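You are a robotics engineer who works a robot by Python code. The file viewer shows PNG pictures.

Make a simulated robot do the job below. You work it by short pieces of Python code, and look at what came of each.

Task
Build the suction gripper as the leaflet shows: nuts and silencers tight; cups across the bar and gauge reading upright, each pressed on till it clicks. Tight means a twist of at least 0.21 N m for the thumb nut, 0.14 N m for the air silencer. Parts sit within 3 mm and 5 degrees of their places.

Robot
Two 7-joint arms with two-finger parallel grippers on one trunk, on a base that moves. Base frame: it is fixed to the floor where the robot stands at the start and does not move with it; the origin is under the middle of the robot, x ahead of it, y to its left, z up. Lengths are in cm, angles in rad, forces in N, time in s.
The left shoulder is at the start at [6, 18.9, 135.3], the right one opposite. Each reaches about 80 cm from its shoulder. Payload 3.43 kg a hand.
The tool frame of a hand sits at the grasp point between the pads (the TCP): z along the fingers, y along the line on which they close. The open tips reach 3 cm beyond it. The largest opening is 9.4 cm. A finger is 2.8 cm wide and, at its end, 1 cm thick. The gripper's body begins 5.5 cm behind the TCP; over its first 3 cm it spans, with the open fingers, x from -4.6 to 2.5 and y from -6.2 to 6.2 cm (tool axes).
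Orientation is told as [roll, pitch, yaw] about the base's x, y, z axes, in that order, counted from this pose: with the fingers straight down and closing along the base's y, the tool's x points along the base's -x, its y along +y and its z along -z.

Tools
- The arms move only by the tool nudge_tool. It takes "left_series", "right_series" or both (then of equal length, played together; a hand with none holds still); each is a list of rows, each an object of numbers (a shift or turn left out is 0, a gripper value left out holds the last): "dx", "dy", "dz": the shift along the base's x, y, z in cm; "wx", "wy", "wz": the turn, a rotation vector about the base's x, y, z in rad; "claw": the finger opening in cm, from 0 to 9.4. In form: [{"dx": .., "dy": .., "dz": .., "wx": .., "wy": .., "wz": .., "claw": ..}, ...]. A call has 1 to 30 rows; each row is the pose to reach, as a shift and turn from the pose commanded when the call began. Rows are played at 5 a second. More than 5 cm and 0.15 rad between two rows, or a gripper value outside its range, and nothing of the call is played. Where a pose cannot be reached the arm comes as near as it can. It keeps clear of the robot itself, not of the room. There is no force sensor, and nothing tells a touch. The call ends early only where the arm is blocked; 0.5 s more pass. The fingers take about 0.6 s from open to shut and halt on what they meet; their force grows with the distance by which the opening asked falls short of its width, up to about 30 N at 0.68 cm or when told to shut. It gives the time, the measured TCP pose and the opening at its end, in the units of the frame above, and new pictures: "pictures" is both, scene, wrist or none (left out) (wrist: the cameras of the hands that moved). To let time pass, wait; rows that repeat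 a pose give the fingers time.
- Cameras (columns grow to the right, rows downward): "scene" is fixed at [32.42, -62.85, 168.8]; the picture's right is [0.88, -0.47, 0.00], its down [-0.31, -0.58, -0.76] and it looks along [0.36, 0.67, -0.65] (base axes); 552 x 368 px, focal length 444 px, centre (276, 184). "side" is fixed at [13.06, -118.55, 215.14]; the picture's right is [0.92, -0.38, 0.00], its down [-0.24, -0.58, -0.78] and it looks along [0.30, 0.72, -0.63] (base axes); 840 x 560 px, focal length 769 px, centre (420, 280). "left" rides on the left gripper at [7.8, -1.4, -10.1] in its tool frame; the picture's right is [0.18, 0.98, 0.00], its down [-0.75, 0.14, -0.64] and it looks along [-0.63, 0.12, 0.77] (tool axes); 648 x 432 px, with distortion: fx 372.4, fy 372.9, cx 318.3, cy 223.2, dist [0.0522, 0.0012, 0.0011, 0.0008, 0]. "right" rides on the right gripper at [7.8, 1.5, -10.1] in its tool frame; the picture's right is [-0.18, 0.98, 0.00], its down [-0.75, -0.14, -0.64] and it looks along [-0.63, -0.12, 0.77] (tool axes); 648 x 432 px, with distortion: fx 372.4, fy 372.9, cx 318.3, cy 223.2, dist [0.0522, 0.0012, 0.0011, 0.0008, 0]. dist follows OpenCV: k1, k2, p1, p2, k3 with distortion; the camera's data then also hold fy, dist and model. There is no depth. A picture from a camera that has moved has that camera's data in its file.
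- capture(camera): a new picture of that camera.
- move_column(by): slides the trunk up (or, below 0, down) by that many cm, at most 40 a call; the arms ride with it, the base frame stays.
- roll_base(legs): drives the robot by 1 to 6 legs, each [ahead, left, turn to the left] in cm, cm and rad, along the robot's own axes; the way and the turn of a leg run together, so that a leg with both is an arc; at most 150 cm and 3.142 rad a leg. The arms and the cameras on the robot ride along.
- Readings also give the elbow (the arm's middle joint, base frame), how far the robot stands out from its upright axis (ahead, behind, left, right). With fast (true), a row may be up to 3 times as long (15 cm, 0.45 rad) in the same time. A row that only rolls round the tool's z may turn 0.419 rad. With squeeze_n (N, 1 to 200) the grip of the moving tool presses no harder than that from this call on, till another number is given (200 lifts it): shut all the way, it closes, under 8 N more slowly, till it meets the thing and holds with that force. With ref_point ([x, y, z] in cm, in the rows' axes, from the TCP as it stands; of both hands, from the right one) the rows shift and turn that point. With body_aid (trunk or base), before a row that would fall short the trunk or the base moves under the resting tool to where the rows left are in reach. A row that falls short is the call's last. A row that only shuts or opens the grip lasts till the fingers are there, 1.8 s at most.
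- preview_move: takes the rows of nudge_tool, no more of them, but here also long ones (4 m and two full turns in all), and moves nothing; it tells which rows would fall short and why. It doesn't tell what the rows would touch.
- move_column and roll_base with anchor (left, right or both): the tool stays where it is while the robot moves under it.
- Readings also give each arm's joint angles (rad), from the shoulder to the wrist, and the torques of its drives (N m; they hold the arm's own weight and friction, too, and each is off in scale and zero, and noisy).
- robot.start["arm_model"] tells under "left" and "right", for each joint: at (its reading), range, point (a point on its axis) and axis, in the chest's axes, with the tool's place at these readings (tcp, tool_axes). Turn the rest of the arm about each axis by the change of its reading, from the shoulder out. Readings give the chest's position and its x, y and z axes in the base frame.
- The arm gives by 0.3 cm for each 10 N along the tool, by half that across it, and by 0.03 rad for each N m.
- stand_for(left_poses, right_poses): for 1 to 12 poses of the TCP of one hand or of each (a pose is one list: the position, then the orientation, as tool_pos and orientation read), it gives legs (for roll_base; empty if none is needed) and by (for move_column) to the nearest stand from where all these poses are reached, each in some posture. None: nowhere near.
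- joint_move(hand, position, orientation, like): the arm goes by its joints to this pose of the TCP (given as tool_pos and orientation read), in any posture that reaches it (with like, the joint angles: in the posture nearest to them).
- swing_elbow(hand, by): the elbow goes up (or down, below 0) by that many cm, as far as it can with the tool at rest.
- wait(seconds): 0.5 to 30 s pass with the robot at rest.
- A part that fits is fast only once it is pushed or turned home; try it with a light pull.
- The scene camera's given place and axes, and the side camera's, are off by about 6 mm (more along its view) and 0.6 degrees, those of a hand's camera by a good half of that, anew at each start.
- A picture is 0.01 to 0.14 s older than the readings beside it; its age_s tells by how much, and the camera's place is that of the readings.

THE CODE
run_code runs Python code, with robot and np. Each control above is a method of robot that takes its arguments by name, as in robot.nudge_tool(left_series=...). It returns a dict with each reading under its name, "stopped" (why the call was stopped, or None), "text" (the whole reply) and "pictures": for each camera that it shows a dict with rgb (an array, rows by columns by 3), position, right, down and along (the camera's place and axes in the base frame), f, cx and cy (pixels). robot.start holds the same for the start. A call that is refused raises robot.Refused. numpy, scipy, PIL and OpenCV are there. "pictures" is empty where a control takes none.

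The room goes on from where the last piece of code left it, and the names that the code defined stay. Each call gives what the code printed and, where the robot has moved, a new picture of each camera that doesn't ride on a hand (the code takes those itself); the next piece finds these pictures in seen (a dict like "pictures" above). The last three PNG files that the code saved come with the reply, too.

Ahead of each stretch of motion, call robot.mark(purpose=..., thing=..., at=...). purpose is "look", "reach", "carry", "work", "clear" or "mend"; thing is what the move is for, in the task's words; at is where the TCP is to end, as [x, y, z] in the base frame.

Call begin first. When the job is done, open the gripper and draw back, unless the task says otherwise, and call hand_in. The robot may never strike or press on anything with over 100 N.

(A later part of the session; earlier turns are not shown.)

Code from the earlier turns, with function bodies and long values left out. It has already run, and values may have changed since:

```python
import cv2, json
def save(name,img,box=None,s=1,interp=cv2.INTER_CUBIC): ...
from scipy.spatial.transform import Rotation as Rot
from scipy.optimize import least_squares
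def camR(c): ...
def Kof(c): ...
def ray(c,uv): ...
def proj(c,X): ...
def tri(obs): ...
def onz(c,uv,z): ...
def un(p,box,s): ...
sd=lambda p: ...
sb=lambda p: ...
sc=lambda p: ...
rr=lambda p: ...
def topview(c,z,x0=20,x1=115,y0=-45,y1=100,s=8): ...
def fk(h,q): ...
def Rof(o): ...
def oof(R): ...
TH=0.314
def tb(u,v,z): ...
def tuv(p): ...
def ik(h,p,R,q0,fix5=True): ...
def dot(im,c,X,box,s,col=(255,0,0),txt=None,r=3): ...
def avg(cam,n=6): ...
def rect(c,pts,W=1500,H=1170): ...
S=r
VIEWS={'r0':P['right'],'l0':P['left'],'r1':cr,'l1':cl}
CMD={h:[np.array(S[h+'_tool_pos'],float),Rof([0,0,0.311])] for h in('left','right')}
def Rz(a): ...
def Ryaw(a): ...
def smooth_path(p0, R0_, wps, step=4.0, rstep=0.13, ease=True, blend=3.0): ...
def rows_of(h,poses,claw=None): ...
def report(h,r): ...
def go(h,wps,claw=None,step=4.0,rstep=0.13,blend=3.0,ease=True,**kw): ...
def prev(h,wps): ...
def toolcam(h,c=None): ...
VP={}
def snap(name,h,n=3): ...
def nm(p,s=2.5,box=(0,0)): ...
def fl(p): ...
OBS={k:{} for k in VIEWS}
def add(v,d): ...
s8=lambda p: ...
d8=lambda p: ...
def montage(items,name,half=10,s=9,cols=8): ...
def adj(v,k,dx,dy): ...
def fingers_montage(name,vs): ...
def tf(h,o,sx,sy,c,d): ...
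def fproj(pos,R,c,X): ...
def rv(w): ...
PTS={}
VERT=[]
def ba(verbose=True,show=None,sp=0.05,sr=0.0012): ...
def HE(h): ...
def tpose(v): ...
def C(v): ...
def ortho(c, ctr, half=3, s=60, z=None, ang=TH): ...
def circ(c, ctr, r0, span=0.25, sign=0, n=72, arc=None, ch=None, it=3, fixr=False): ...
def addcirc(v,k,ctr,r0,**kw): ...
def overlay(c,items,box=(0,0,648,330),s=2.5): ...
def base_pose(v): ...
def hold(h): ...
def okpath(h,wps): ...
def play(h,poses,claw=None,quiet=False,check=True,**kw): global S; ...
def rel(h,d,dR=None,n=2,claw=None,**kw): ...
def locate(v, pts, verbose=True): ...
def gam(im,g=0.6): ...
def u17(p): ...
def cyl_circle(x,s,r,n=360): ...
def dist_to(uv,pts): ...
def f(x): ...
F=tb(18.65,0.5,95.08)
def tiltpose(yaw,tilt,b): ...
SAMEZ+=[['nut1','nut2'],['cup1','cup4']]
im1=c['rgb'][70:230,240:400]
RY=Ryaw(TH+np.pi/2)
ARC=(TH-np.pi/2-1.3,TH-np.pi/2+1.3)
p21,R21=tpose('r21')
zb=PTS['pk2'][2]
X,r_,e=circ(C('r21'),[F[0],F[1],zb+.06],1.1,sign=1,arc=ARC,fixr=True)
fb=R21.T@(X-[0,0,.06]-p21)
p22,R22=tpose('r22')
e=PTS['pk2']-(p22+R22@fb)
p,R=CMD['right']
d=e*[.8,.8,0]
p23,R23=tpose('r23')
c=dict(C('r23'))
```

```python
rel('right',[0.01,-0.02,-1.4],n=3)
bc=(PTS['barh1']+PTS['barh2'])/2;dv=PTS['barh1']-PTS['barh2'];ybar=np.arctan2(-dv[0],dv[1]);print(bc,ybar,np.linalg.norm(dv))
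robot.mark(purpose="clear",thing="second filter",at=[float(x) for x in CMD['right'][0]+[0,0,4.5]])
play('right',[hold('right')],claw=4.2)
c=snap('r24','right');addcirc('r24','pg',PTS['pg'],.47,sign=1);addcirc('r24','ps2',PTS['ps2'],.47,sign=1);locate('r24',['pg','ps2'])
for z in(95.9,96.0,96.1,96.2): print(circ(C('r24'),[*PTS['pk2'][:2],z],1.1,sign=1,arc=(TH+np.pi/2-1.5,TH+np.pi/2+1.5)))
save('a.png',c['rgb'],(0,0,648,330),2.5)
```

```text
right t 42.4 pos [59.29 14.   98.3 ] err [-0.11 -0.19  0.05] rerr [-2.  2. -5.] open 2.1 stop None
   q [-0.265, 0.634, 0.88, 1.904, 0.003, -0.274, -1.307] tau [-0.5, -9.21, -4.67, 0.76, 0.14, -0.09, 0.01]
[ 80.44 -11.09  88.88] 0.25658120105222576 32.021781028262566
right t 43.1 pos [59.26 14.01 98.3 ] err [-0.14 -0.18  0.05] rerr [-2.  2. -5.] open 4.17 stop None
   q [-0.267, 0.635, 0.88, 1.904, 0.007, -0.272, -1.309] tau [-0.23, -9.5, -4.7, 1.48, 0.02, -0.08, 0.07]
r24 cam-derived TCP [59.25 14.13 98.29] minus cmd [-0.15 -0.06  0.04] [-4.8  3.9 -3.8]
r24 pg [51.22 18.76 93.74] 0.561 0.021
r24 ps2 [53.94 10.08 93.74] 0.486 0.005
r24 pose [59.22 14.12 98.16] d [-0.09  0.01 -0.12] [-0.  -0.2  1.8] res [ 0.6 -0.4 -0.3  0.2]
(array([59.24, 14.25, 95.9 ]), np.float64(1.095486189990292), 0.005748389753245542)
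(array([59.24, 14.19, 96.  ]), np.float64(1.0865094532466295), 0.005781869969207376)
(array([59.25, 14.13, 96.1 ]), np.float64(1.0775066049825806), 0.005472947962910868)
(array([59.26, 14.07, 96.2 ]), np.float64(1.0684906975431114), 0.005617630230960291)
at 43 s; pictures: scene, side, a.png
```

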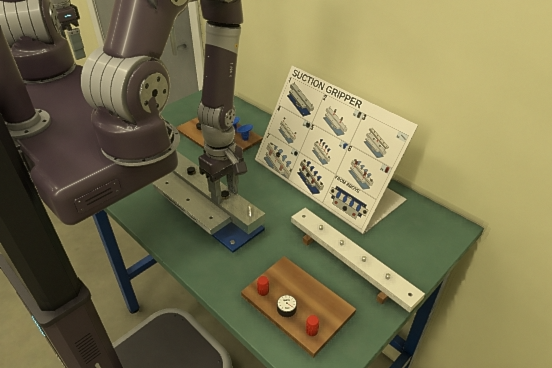

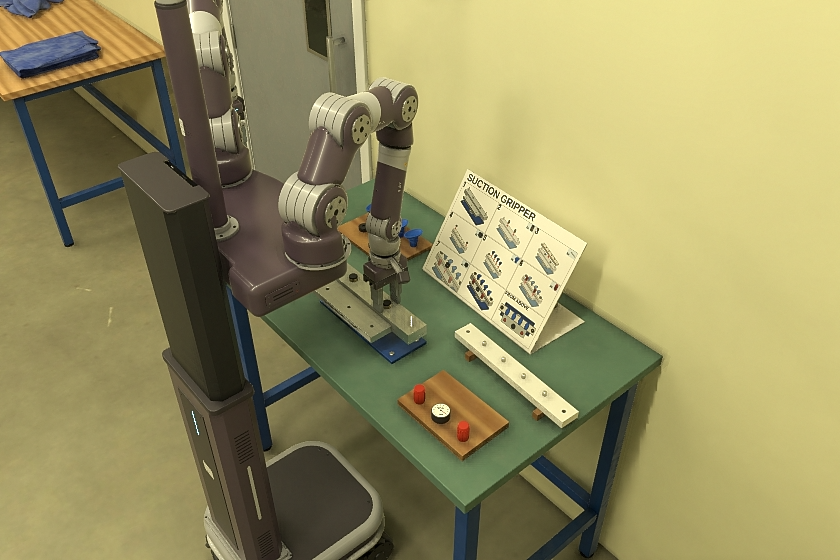

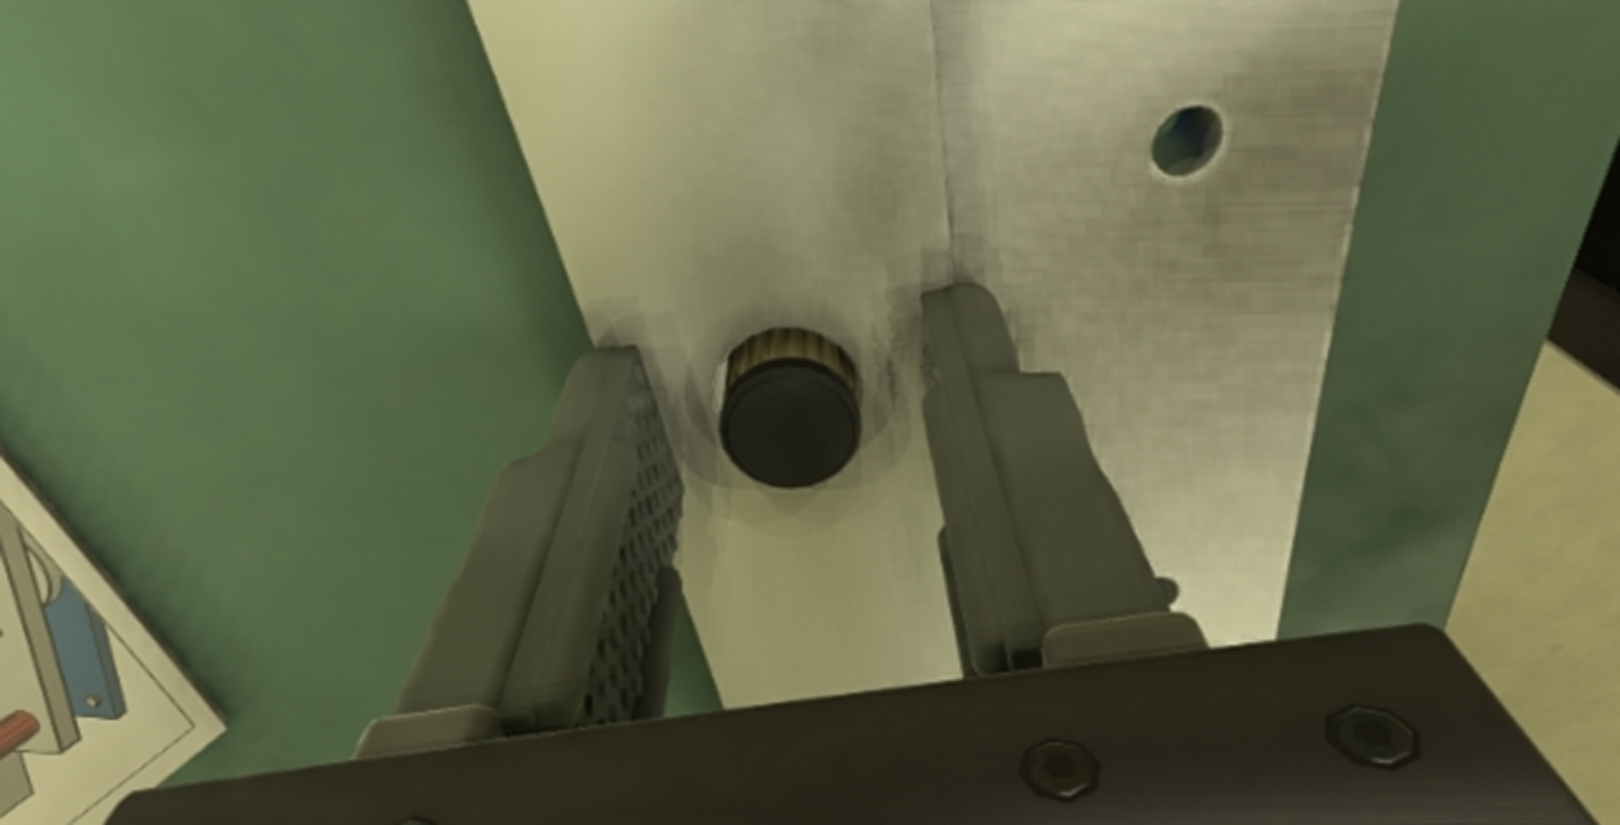

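```python
del OBS['r24']['pg']
p,R=CMD['right'];RB=Ryaw(ybar+np.pi/2+.004)
robot.mark(purpose="reach",thing="bar",at=[float(bc[0]),float(bc[1]),90.2])
poses=smooth_path(p,R,[(p+[0,0,4.3],R),(tb(27,-20,103),R),([bc[0],bc[1],101.5],RB)],blend=2.5)
play('right',poses,claw=[4.2,4.2]+[7.4]*(len(poses)-2))
c=snap('r25','right')
save('a.png',c['rgb'],(0,0,648,330),2.5)
```

```text
right t 46.2 pos [ 80.5  -11.33 101.74] err [ 0.06 -0.24  0.24] rerr [-1.  6. -7.] open 7.37 stop None
   q [0.646, 0.874, 0.452, 1.443, -0.003, 0.377, -2.159] tau [0.49, -14.5, -7.91, -2.41, 0.12, -0.07, 0.01]
r25 cam-derived TCP [ 80.54 -11.16 101.67] minus cmd [ 0.1  -0.08  0.17] [ 0.3  4.9 -6.5]
at 46 s; pictures: scene, side, a.png
```

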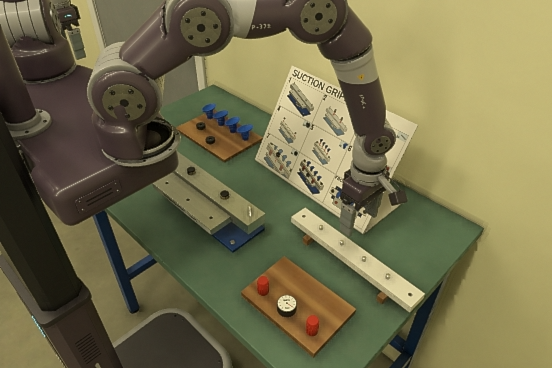

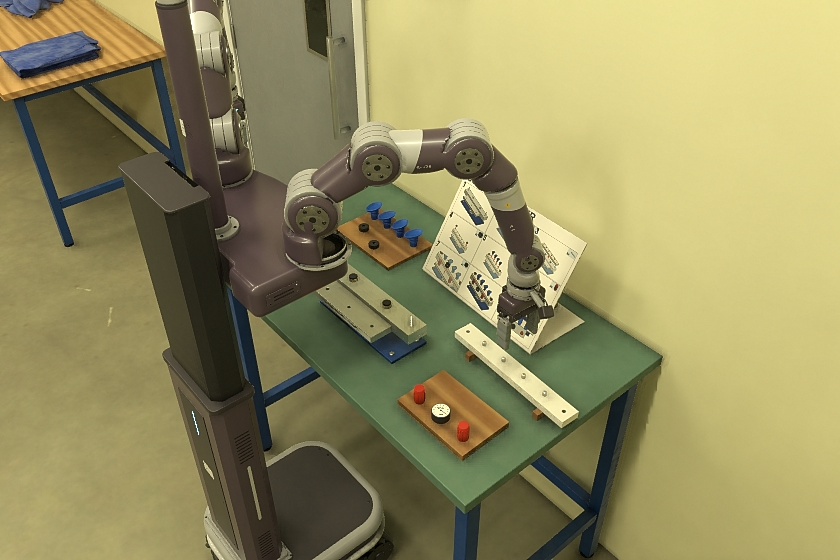

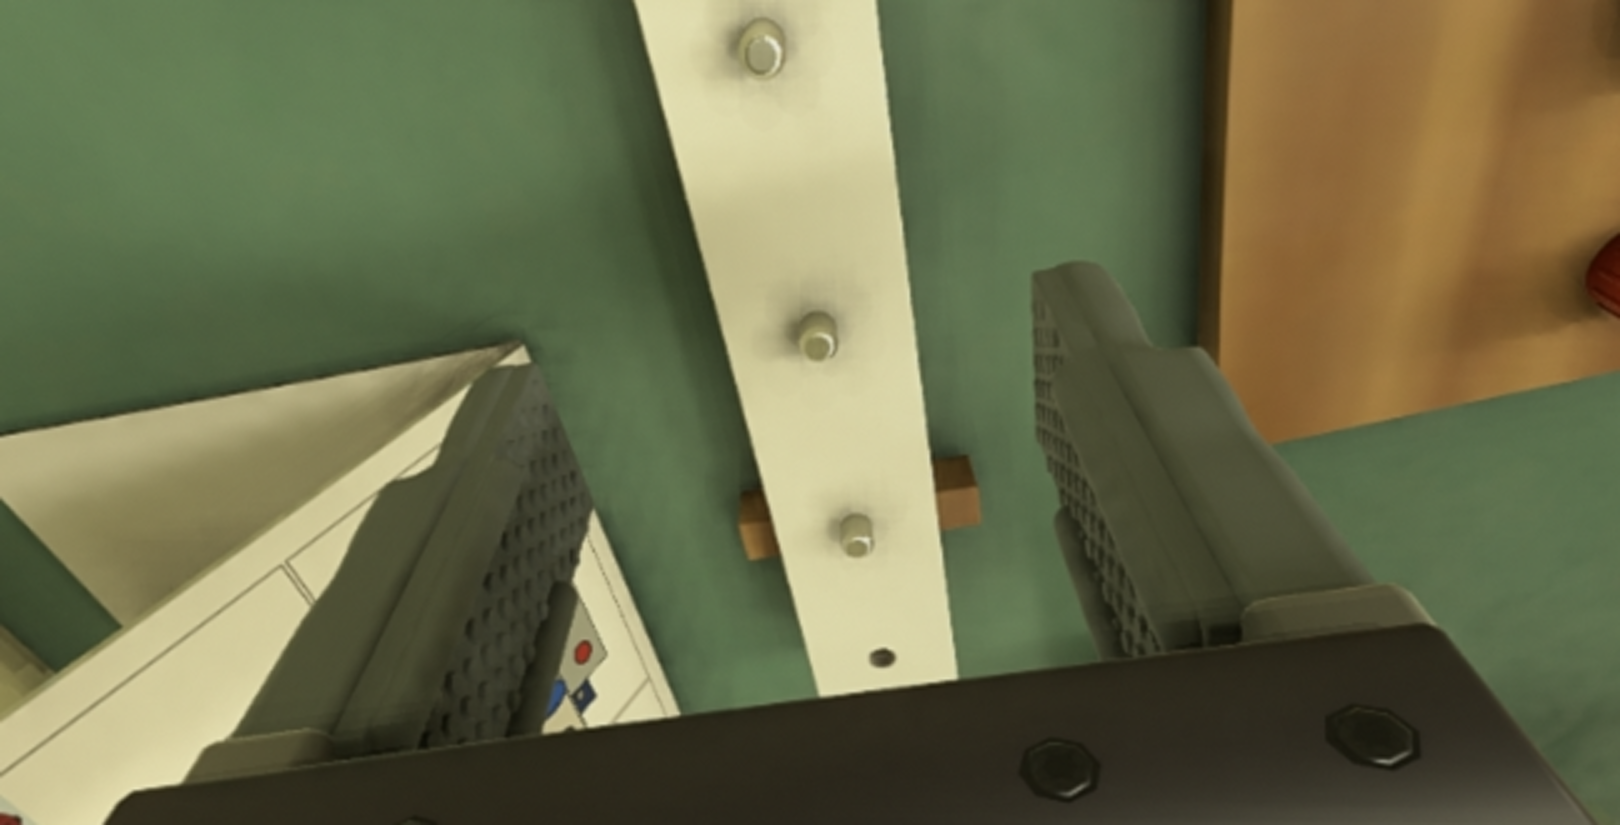

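```python
addcirc('r25','barh1',PTS['barh1'],.47,sign=1);addcirc('r14','barh1',PTS['barh1'],.47,sign=1);addcirc('r1','barh1',PTS['barh1'],.47,sign=1);addcirc('r1','barh2',PTS['barh2'],.47,sign=1);addcirc('r2','barh2',PTS['barh2'],.47,sign=1)
add('r25',{'peg3':nm((763,54)),'peg2':nm((817,346)),'peg1':nm((858,544))})
add('r14',{'peg1':nm((273,697)),'peg2':nm((84,718))})
add('r6',{'peg2':nm((481,619)),'peg3':nm((310,637)),'peg4':nm((141,653))})
add('r2',{'peg2':nm((922,617)),'peg3':nm((736,636))})
add('r1',{'peg1':fl((963-648,397)),'peg2':fl((1031-648,387)),'peg3':fl((1096-648,377)),'peg4':fl((1161-648,368))})
montage([(v,k,u) for v in('r25','r14','r6','r2','r1') for k,u in OBS[v].items() if k.startswith('peg')],'a.png',half=14,s=9,cols=5)
```

```text
r25 barh1 [76.36  4.42 88.88] 0.459 0.017
r14 barh1 [76.43  4.37 88.88] 0.468 0.012
r1 barh1 [76.38  4.4  88.88] 0.475 0.012
r1 barh2 [ 84.5  -26.58  88.88] 0.468 0.011
r2 barh2 [ 84.51 -26.59  88.88] 0.456 0.018
at 46 s; pictures: a.png
```

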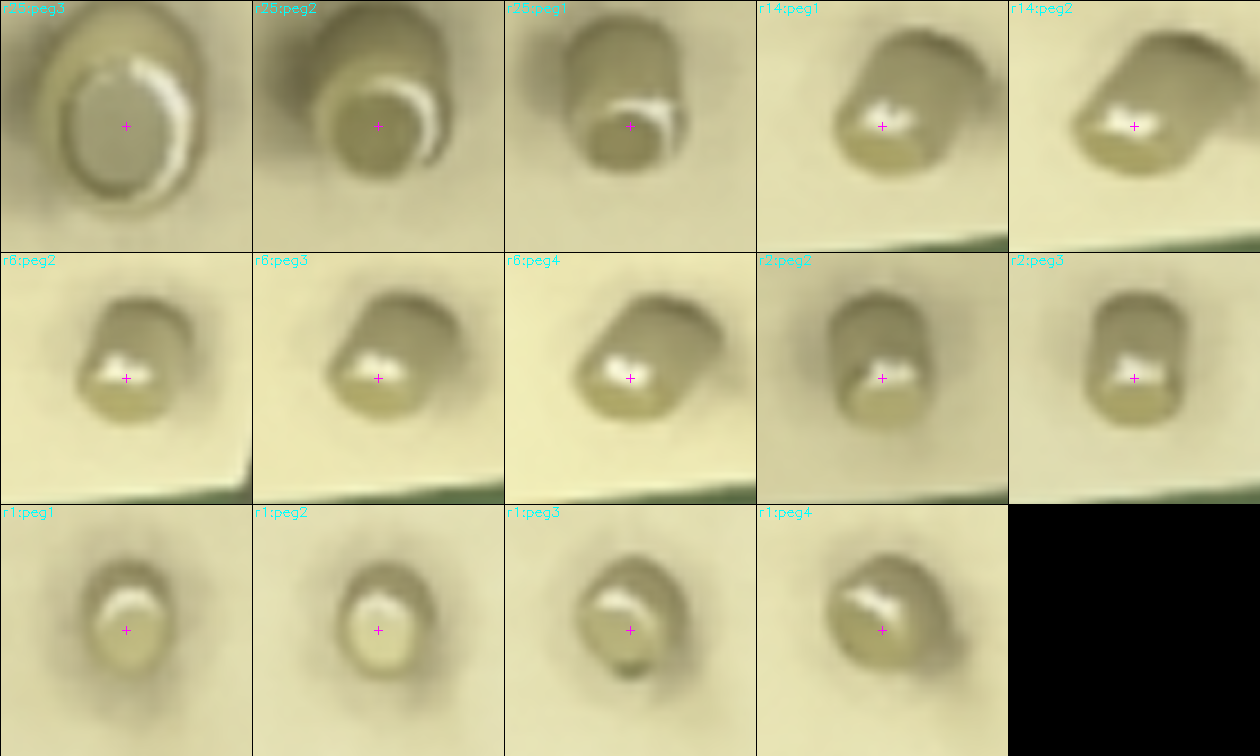

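```python
for v,k,dx,dy in [('r25','peg3',-4,4),('r25','peg2',0,10),('r25','peg1',-4,17),('r14','peg1',-2,28),('r14','peg2',-8,29),('r6','peg2',-5,25),('r6','peg3',-4,23),('r6','peg4',-8,24),('r2','peg2',3,29),('r2','peg3',0,28),('r1','peg1',3,9),('r1','peg2',4,10),('r1','peg3',-8,7),('r1','peg4',-10,8)]: adj(v,k,dx,dy)
SAMEZ.append(['peg1','peg2','peg3','peg4'])
add('r14',{'barL_nb':nm((497,566))});add('r7',{'barL_nb':nm((145,610))});VERT.append(['barL_n','barL_nb'])
ba(show=['peg1','peg2','peg3','peg4','barh1','barh2','barL_n','barL_nb','barL_f','barR_n','barR_f','stud1top','stud2top','pk1','pk2','bodyR_n','bodyR_f','bodyL_f'],sp=0.07,sr=0.002)
bc=(PTS['barh1']+PTS['barh2'])/2;dv=PTS['barh1']-PTS['barh2'];ybar=np.arctan2(-dv[0],dv[1]);print(bc,ybar,np.linalg.norm(dv))
for k in['peg1','peg2','peg3','peg4','barL_n','barL_nb','barL_f','barR_n','barR_f']: print(k,Rz(ybar).T@(PTS[k]-bc))
sc_=(PTS['stud1top']+PTS['stud2top'])/2;dv=PTS['stud1top']-PTS['stud2top'];ybody=np.arctan2(-dv[0],dv[1]);print(sc_,ybody,np.linalg.norm(dv))
for k in['pk1','pk2','bodyR_n','bodyR_f','bodyL_f','pg','ps1','ps2','shR_f']: print(k,Rz(ybody).T@(PTS[k]-sc_))
```

```text
r2 rms 20.87 {'peg2': [-73.0, 6.8], 'peg3': [-70.9, 6.5]}
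side [ 0.04  0.55 -0.46] [ 4.8  -1.38  0.11] sd [0.34 0.22 0.36]
scene [ 0.42 -0.17  0.  ] [-2.76 -1.11  7.21] sd [0.23 0.14 0.21]
right [-0.46  0.01 -0.01] [-2.73  7.26  4.84] sd [0.03 0.02 0.06]
left [-0.37 -0.13  0.29] [-1.39 -2.63 -1.07] sd [0.04 0.03 0.06]
geo [ 1.37  2.99  0.09  2.42 -6.46  2.17  3.96]
barh1 [76.36  4.41 88.88] uv [ 31.91 -20.76] sd [0.05 0.04 0.08]
barh2 [ 84.51 -26.58  88.88] uv [ 30.08 -52.75] sd [0.07 0.06 0.08]
barR_n [ 82.57 -29.12  88.87] uv [ 27.46 -54.57] sd [0.07 0.06 0.08]
barR_f [ 87.45 -27.92  88.87] uv [ 32.47 -54.94] sd [0.07 0.06 0.08]
barL_f [78.27  6.95 88.88] uv [ 34.51 -18.93] sd [0.05 0.05 0.08]
peg1 [77.92 -1.32 90.01] uv [ 31.62 -26.69] sd [0.05 0.04 0.08]
peg2 [79.59 -7.73 90.  ] uv [ 31.23 -33.31] sd [0.05 0.04 0.08]
peg3 [ 81.28 -14.22  90.  ] uv [ 30.83 -40.  ] sd [0.05 0.05 0.08]
peg4 [ 83.04 -20.73  90.  ] uv [ 30.5  -46.73] sd [0.07 0.06 0.08]
bodyR_n [60.14  2.62 94.98] uv [ 15.93 -17.46] sd [0.03 0.03 0.06]
bodyR_f [65.45  4.31 94.98] uv [ 21.5  -17.49] sd [0.04 0.03 0.06]
stud2top [62.18  5.34 98.16] uv [ 18.71 -15.49] sd [0.03 0.03 0.07]
barL_n [73.42  5.73 88.86] uv [ 29.52 -18.6 ] sd [0.05 0.04 0.08]
pk1 [55.21 26.91 94.98] uv [18.74  7.17] sd [0.04 0.04 0.06]
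pk2 [59.32 14.17 94.98] uv [18.72 -6.21] sd [0.03 0.03 0.06]
bodyL_f [54.41 38.5  94.98] uv [21.56 18.44] sd [0.05 0.07 0.06]
stud1top [52.37 35.78 98.16] uv [18.78 16.49] sd [0.05 0.07 0.07]
barL_nb [73.41  5.72 87.09] uv [ 29.51 -18.6 ] sd [0.05 0.04 0.09]
[ 80.43 -11.08  88.88] 0.25700655044553 32.04002263391232
peg1 [ 0.05 10.08  1.13]
peg2 [0.04 3.45 1.12]
peg3 [ 0.02 -3.25  1.12]
peg4 [ 0.07 -9.99  1.12]
barL_n [-2.51 18.04 -0.01]
barL_nb [-2.52 18.04 -1.78]
barL_f [ 2.49 17.99  0.  ]
barR_n [ -2.51 -17.99  -0.  ]
barR_f [  2.51 -18.07  -0.01]
[57.27 20.56 98.16] 0.31182904802727823 31.980027383918245
pk1 [-0.02  6.67 -3.18]
pk2 [-0.01 -6.71 -3.18]
bodyR_n [ -2.77 -17.96  -3.18]
bodyR_f [  2.8  -17.98  -3.18]
bodyL_f [ 2.78 17.95 -3.18]
pg [-6.39  0.04 -4.42]
ps1 [-6.39  9.03 -4.42]
ps2 [-6.4  -8.97 -4.42]
shR_f [ -2.86 -11.98  -4.42]
at 46 s; pictures: none, as the robot has not moved
```

```python
OBS['r2']['peg1']=OBS['r2'].pop('peg2');OBS['r2']['peg2']=OBS['r2'].pop('peg3')
ba(show=[],sp=0.07,sr=0.002)
bc=(PTS['barh1']+PTS['barh2'])/2;dv=PTS['barh1']-PTS['barh2'];ybar=np.arctan2(-dv[0],dv[1])
p25,R25=tpose('r25');p,R=CMD['right']
Rt=Ryaw(ybar+np.pi/2);dR=Rt@R25.T;print(Rot.from_matrix(dR).as_rotvec()*1000)
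d=np.array([bc[0],bc[1],90.4])-p25
go('right',[(p+d,dR@R)],step=3.5)
c=snap('r26','right');VP['r26']['cmd']=None
save('a.png',c['rgb'],(0,0,648,330),2.5)
```

```text
side [-0.07  0.65 -0.39] [ 4.21 -1.78 -0.3 ] sd [0.34 0.22 0.35]
scene [ 0.34 -0.1   0.02] [-3.25 -1.68  6.81] sd [0.23 0.14 0.21]
right [-0.45  0.02 -0.02] [-2.42  7.02  4.84] sd [0.03 0.02 0.06]
left [-0.36 -0.14  0.29] [-1.57 -2.89 -1.23] sd [0.04 0.03 0.06]
geo [ 1.37  2.99  0.1   2.41 -6.45  2.18  3.97]
[ 0.22 -3.55  0.88]
right t 47.7 pos [ 80.24 -11.08  90.25] err [-0.13 -0.14 -0.03] rerr [-1. 12. -6.] open 7.37 stop None
   q [0.642, 1.222, 0.45, 1.187, -0.003, 0.286, -2.155] tau [-0.69, -14.93, -7.44, -2.13, -0.02, -0.08, 0.09]
r26 cam-derived TCP [ 80.34 -10.99  90.22] minus cmd [-0.03 -0.05 -0.06] [ 0.7 10.2 -7.1]
at 48 s; pictures: scene, side, a.png
```

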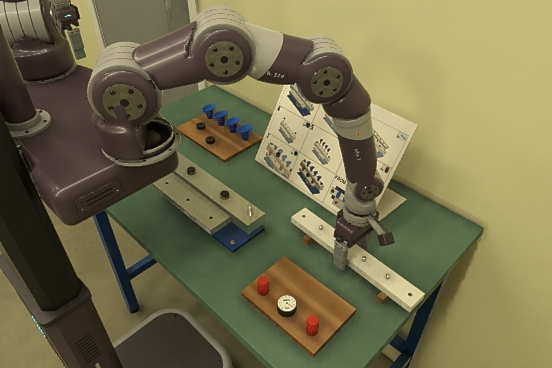

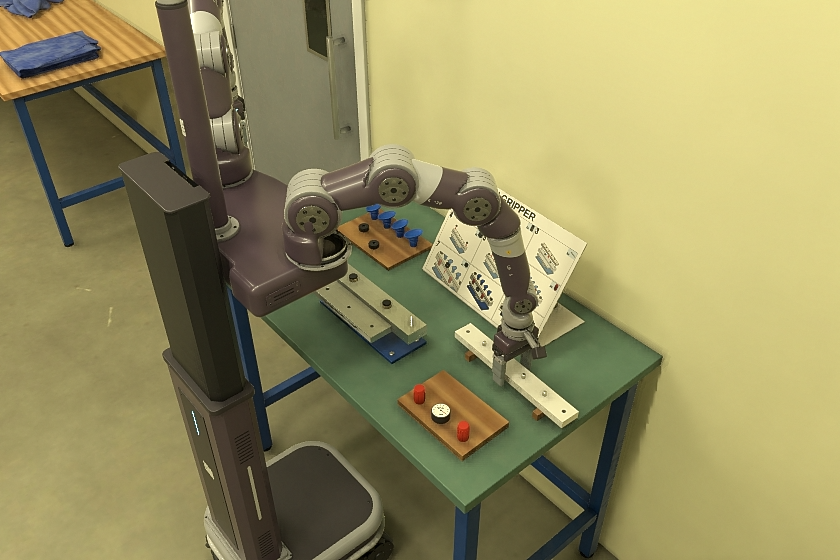

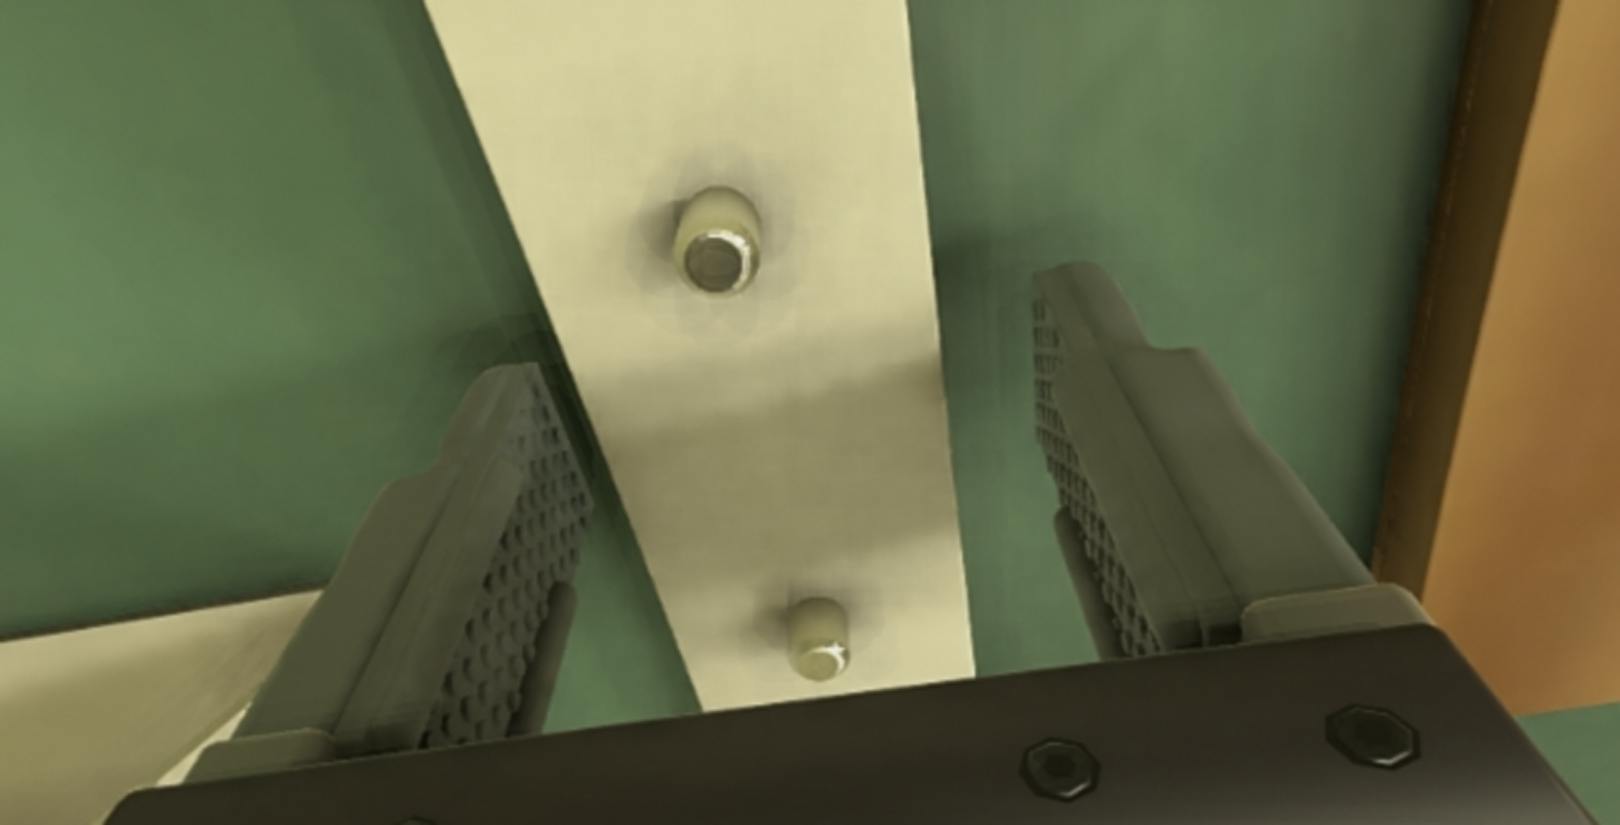

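```python
from scipy.ndimage import gaussian_filter1d
def line_pts(a,b,n): 
    a=np.array(a,float);b=np.array(b,float);t=np.linspace(0,1,n)[:,None];return a+t*(b-a),np.tile((b-a)/np.linalg.norm(b-a),(n,1))
def circ_pts(c,r,n=24,arc=(0,2*np.pi),r2=None):
    th=np.linspace(*arc,n,endpoint=False);r2=r if r2 is None else r2
    T=np.stack([-r*np.sin(th),r2*np.cos(th),0*th],1)
    return np.array(c,float)+np.stack([r*np.cos(th),r2*np.sin(th),0*th],1),T/np.linalg.norm(T,axis=1)[:,None]
def find_edges(img,uv,nrm,w):
    s=np.linspace(-w,w,int(w*8)+1);Q=(uv[:,None,:]+nrm[:,None,:]*s[None,:,None]).astype(np.float32)
    I=cv2.remap(img.astype(np.float32),Q[...,0],Q[...,1],cv2.INTER_CUBIC)
    g=np.linalg.norm(gaussian_filter1d(I,2.5,axis=1,order=1,mode='nearest'),axis=2);j=g.argmax(1)
    ok=(j>0)&(j<len(s)-1)&(uv[:,0]>2)&(uv[:,0]<img.shape[1]-3)&(uv[:,1]>2)&(uv[:,1]<img.shape[0]-3)&(g.max(1)>.6)
    jj=np.clip(j,1,len(s)-2);i=np.arange(len(j));a,b,c_=g[i,jj-1],g[i,jj],g[i,jj+1];off=np.clip(.5*(a-c_)/(a-2*b+c_-1e-9),-1,1)
    return uv+nrm*(s[j]+off*.25)[:,None],ok
def edgefit(c,parts,p0,R0_,sp=.3,sr=.01,ws=(5,2.5,1.5),points=None,sig=.6):
    # object pose (p,R) in the frame of camera dict c
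    X=np.vstack([a for a,b in parts]);T=np.vstack([b for a,b in parts]);cR=camR(c);d=np.zeros(6)
    P_=lambda d,Y:fproj(c['position'],cR,c,p0+d[:3]+Y@(rv(d[3:])@R0_).T)
    for w in ws:
        uv=P_(d,X);t=P_(d,X+.01*T)-uv;t/=np.linalg.norm(t,axis=1)[:,None];nrm=np.stack([-t[:,1],t[:,0]],1)
        E,ok=find_edges(c['rgb'],uv,nrm,w)
        def f(d):
            r=[((P_(d,X[ok])-E[ok])*nrm[ok]).sum(1)/sig]
            if points: r.append(((P_(d,np.array([a for a,b in points]))-np.array([b for a,b in points]))/.3).ravel())
            return np.concatenate(r+[d[:3]/sp,d[3:]/sr])
        s=least_squares(f,d,loss='soft_l1',f_scale=1);d=s.x
    rs=s.fun[:ok.sum()]*sig
    sd_=np.sqrt(np.diag(np.linalg.inv(s.jac.T@s.jac)))
    print('  fit n',ok.sum(),'/',len(ok),'med',np.median(np.abs(rs)).round(2),'d',d[:3],(d[3:]*1000).round(1),'sd',sd_[:3],(sd_[3:]*1000).round(1))
    return p0+d[:3],rv(d[3:])@R0_,P_(d,X)
def drawuv(rgb,uvs,box=(0,0,648,330),s=2.5):
    im=cv2.resize(rgb[box[1]:box[3],box[0]:box[2]],None,fx=s,fy=s,interpolation=cv2.INTER_CUBIC).copy()
    for uv,col in zip(uvs,[(255,0,255),(0,255,255),(255,0,0),(255,255,0)]):
        for q in (uv-np.array(box[:2])+.5)*s-.5: cv2.circle(im,(int(round(q[0])),int(round(q[1]))),1,col,-1)
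    return im
def TCAM(v):
    c=HE(VP[v]['h']);c['rgb']=VIEWS[v]['rgb'];return c
bar_parts=[line_pts([2.5,-5.8,0],[2.5,4.5,0],30),line_pts([-2.5,-5.8,0],[-2.5,4.5,0],30)]
p26,R26=tpose('r26')
pts=[([0,-3.35,1.12],nm((714,263))),([0,3.35,1.12],nm((820,665)))]
pb,Rb,uv=edgefit(C('r26'),bar_parts,bc,Rz(ybar),sp=.15,sr=.003,points=pts)
print('bar in tool',R26.T@(pb-p26),Rot.from_matrix(R26.T@Rb@(Ryaw(np.pi/2))).as_rotvec()*1000)
montage([('r26','p3',pts[0][1]),('r26','p2',pts[1][1])],'b.png',half=20,s=12,cols=2)
save('a.png',drawuv(VIEWS['r26']['rgb'],[uv]))
```

```text
fit n 58 / 60 med 0.09 d [ 0.06  0.05 -0.05] [0.6 1.5 1.1] sd [0.   0.01 0.01] [2.2 3.2 1. ]
bar in tool [ 0.05 -0.22  1.4 ] [ 5.79  0.9  -3.3 ]
at 48 s; pictures: b.png, a.png
```

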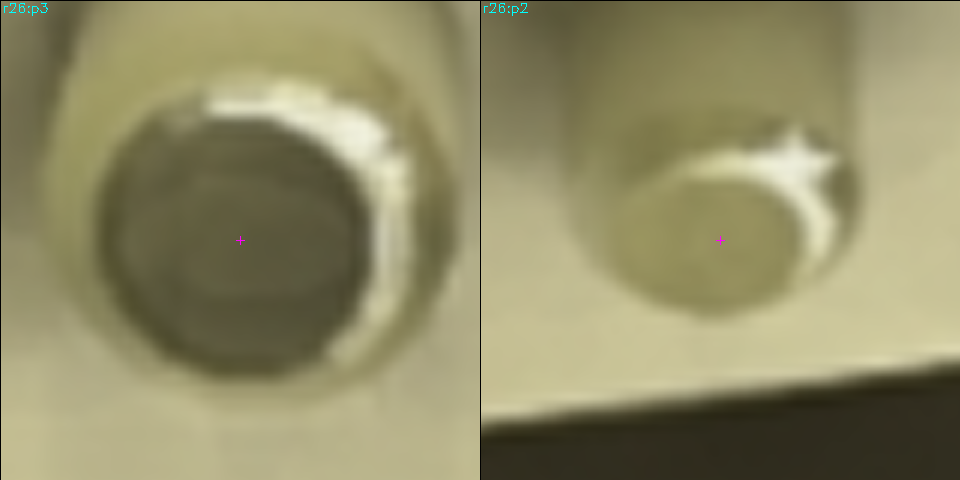

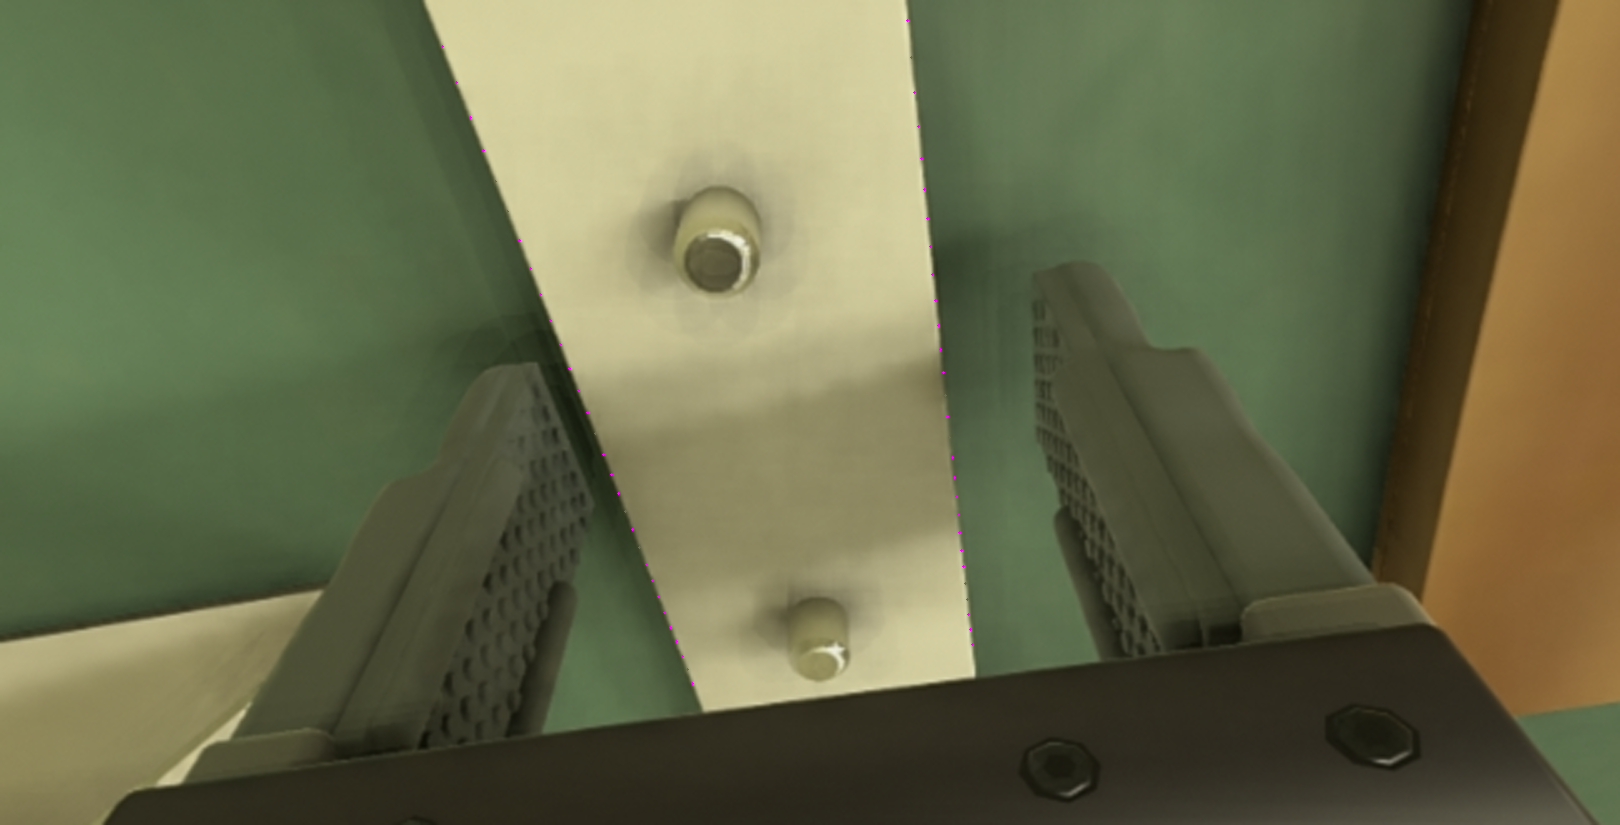

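```python
p,R=CMD['right'];d=R26@np.array([0.03,-.18,-.15])
play('right',[(p+d,R),(p+d,R),(p+d,R),(p+d,R)],claw=[6.2,0,0,0],squeeze_n=200)
assert 4.6<S['right_opening']<5.1
sc_=(PTS['stud1top']+PTS['stud2top'])/2;dv=PTS['stud1top']-PTS['stud2top'];ybody=np.arctan2(-dv[0],dv[1])
robot.mark(purpose="carry",thing="bar onto the two studs",at=[float(sc_[0]),float(sc_[1]),98.35])
p,R=CMD['right']
play('right',[(p+[0,0,z],R) for z in(.6,2,3.5)])
c=snap('r27','right');VP['r27']['cmd']=None
save('a.png',c['rgb'],(0,0,648,330),2.5)
```

```text
right t 49.3 pos [ 80.42 -11.14  90.42] err [-0.13 -0.22 -0.01] rerr [-5.  2. -2.] open 4.94 stop None
   q [0.639, 1.215, 0.456, 1.194, -0.012, 0.274, -2.147] tau [-0.48, -15.25, -7.94, -2.72, 0.11, -0.21, 0.06]
right t 50.4 pos [ 80.48 -10.94  94.07] err [-0.07 -0.02  0.14] rerr [-5.  1. -1.] open 4.94 stop None
   q [0.637, 1.091, 0.473, 1.286, -0.007, 0.286, -2.149] tau [-0.07, -15.98, -9.1, -3.05, -0.01, 0.07, 0.03]
r27 cam-derived TCP [ 80.48 -10.72  93.93] minus cmd [-0.07  0.2   0.01] [-2.2  1.9 -2.9]
at 50 s; pictures: scene, side, a.png
```

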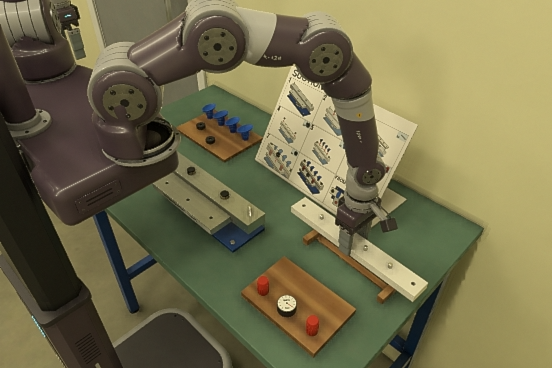

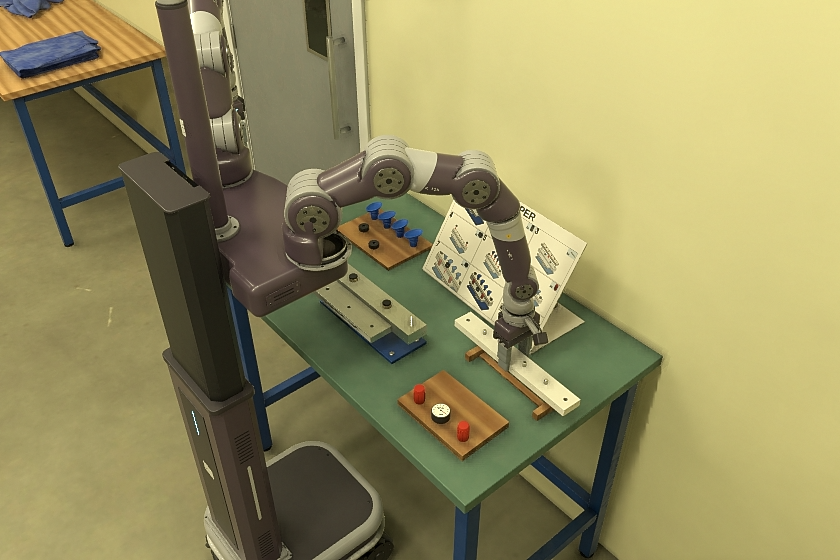

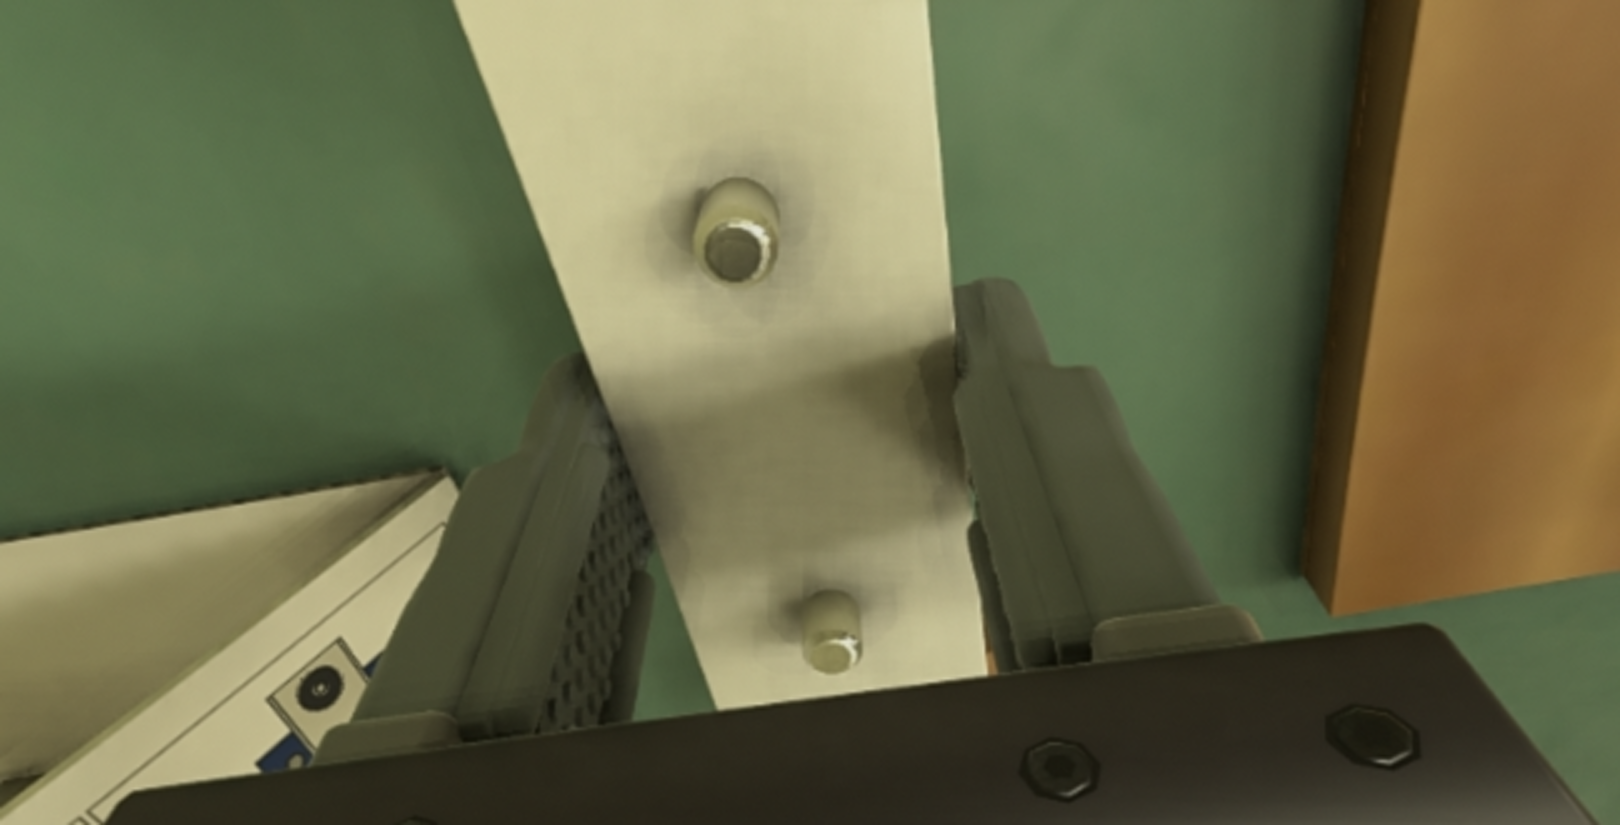

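```python
def bar_in_tool(v,p0,R0_):
    parts=[line_pts([2.5,-5.8,0],[2.5,-1.8,0],20),line_pts([-2.5,-5.8,0],[-2.5,-2,0],20),line_pts([2.5,-1.5,0],[2.5,4.3,0],20),line_pts([-2.5,3.4,0],[-2.5,4.3,0],5),
       circ_pts([0,-3.35,1.12],.315,20),circ_pts([0,3.35,1.12],.315,20)]
    return edgefit(TCAM(v),parts,p0,R0_,sp=.2,sr=.01,ws=(2.5,1.5,1.2))
Rbt0=Ryaw(np.pi/2).T
pbt,Rbt,uv=bar_in_tool('r27',np.array([.1,0,1.55]),Rbt0)
print(pbt,Rot.from_matrix(Rbt@Rbt0.T).as_rotvec()*1000)
save('b.png',drawuv(VIEWS['r27']['rgb'],[uv],(200,40,420,290),4))
def bar_target(zbot):
    Rt=Rz(ybody)@Rbt.T;return np.array([sc_[0],sc_[1],zbot+1.8])-Rt@pbt,Rt
pt,Rt=bar_target(99.0);p,R=CMD['right'];print(pt)
Rt=rv([.002,-.002,.003])@Rt
go('right',[(p+[-1,1,7],R),(tb(26,-10,104),Rt),(pt+[0,0,1.2],Rt),(pt,Rt)],blend=3.5,step=3.6)
c=snap('r28','right');VP['r28']['cmd']=None
VIEWS['scene28']=avg('scene',5);VIEWS['side28']=avg('side',5)
save('a.png',c['rgb'],(0,0,648,330),2.5)
```

```text
fit n 100 / 105 med 0.14 d [-0.05  0.   -0.04] [-24.9  -3.8  -2.1] sd [0.01 0.   0.01] [4.  2.4 0.9]
[0.05 0.   1.51] [-24.91  -3.82  -2.06]
[ 57.21  20.6  102.31]
right t 54.4 pos [ 56.99  20.5  102.27] err [-0.22 -0.1  -0.04] rerr [-3.  3. -7.] open 4.94 stop None
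   q [-0.56, 0.468, 0.862, 1.934, 0.122, -0.141, -1.126] tau [-0.41, -10.21, -6.39, 0.0, 0.1, -0.03, 0.09]
r28 cam-derived TCP [ 57.13  20.5  102.41] minus cmd [-0.08 -0.09  0.1 ] [-3.   2.3 -7.2]
at 54 s; pictures: scene, side, b.png, a.png
```

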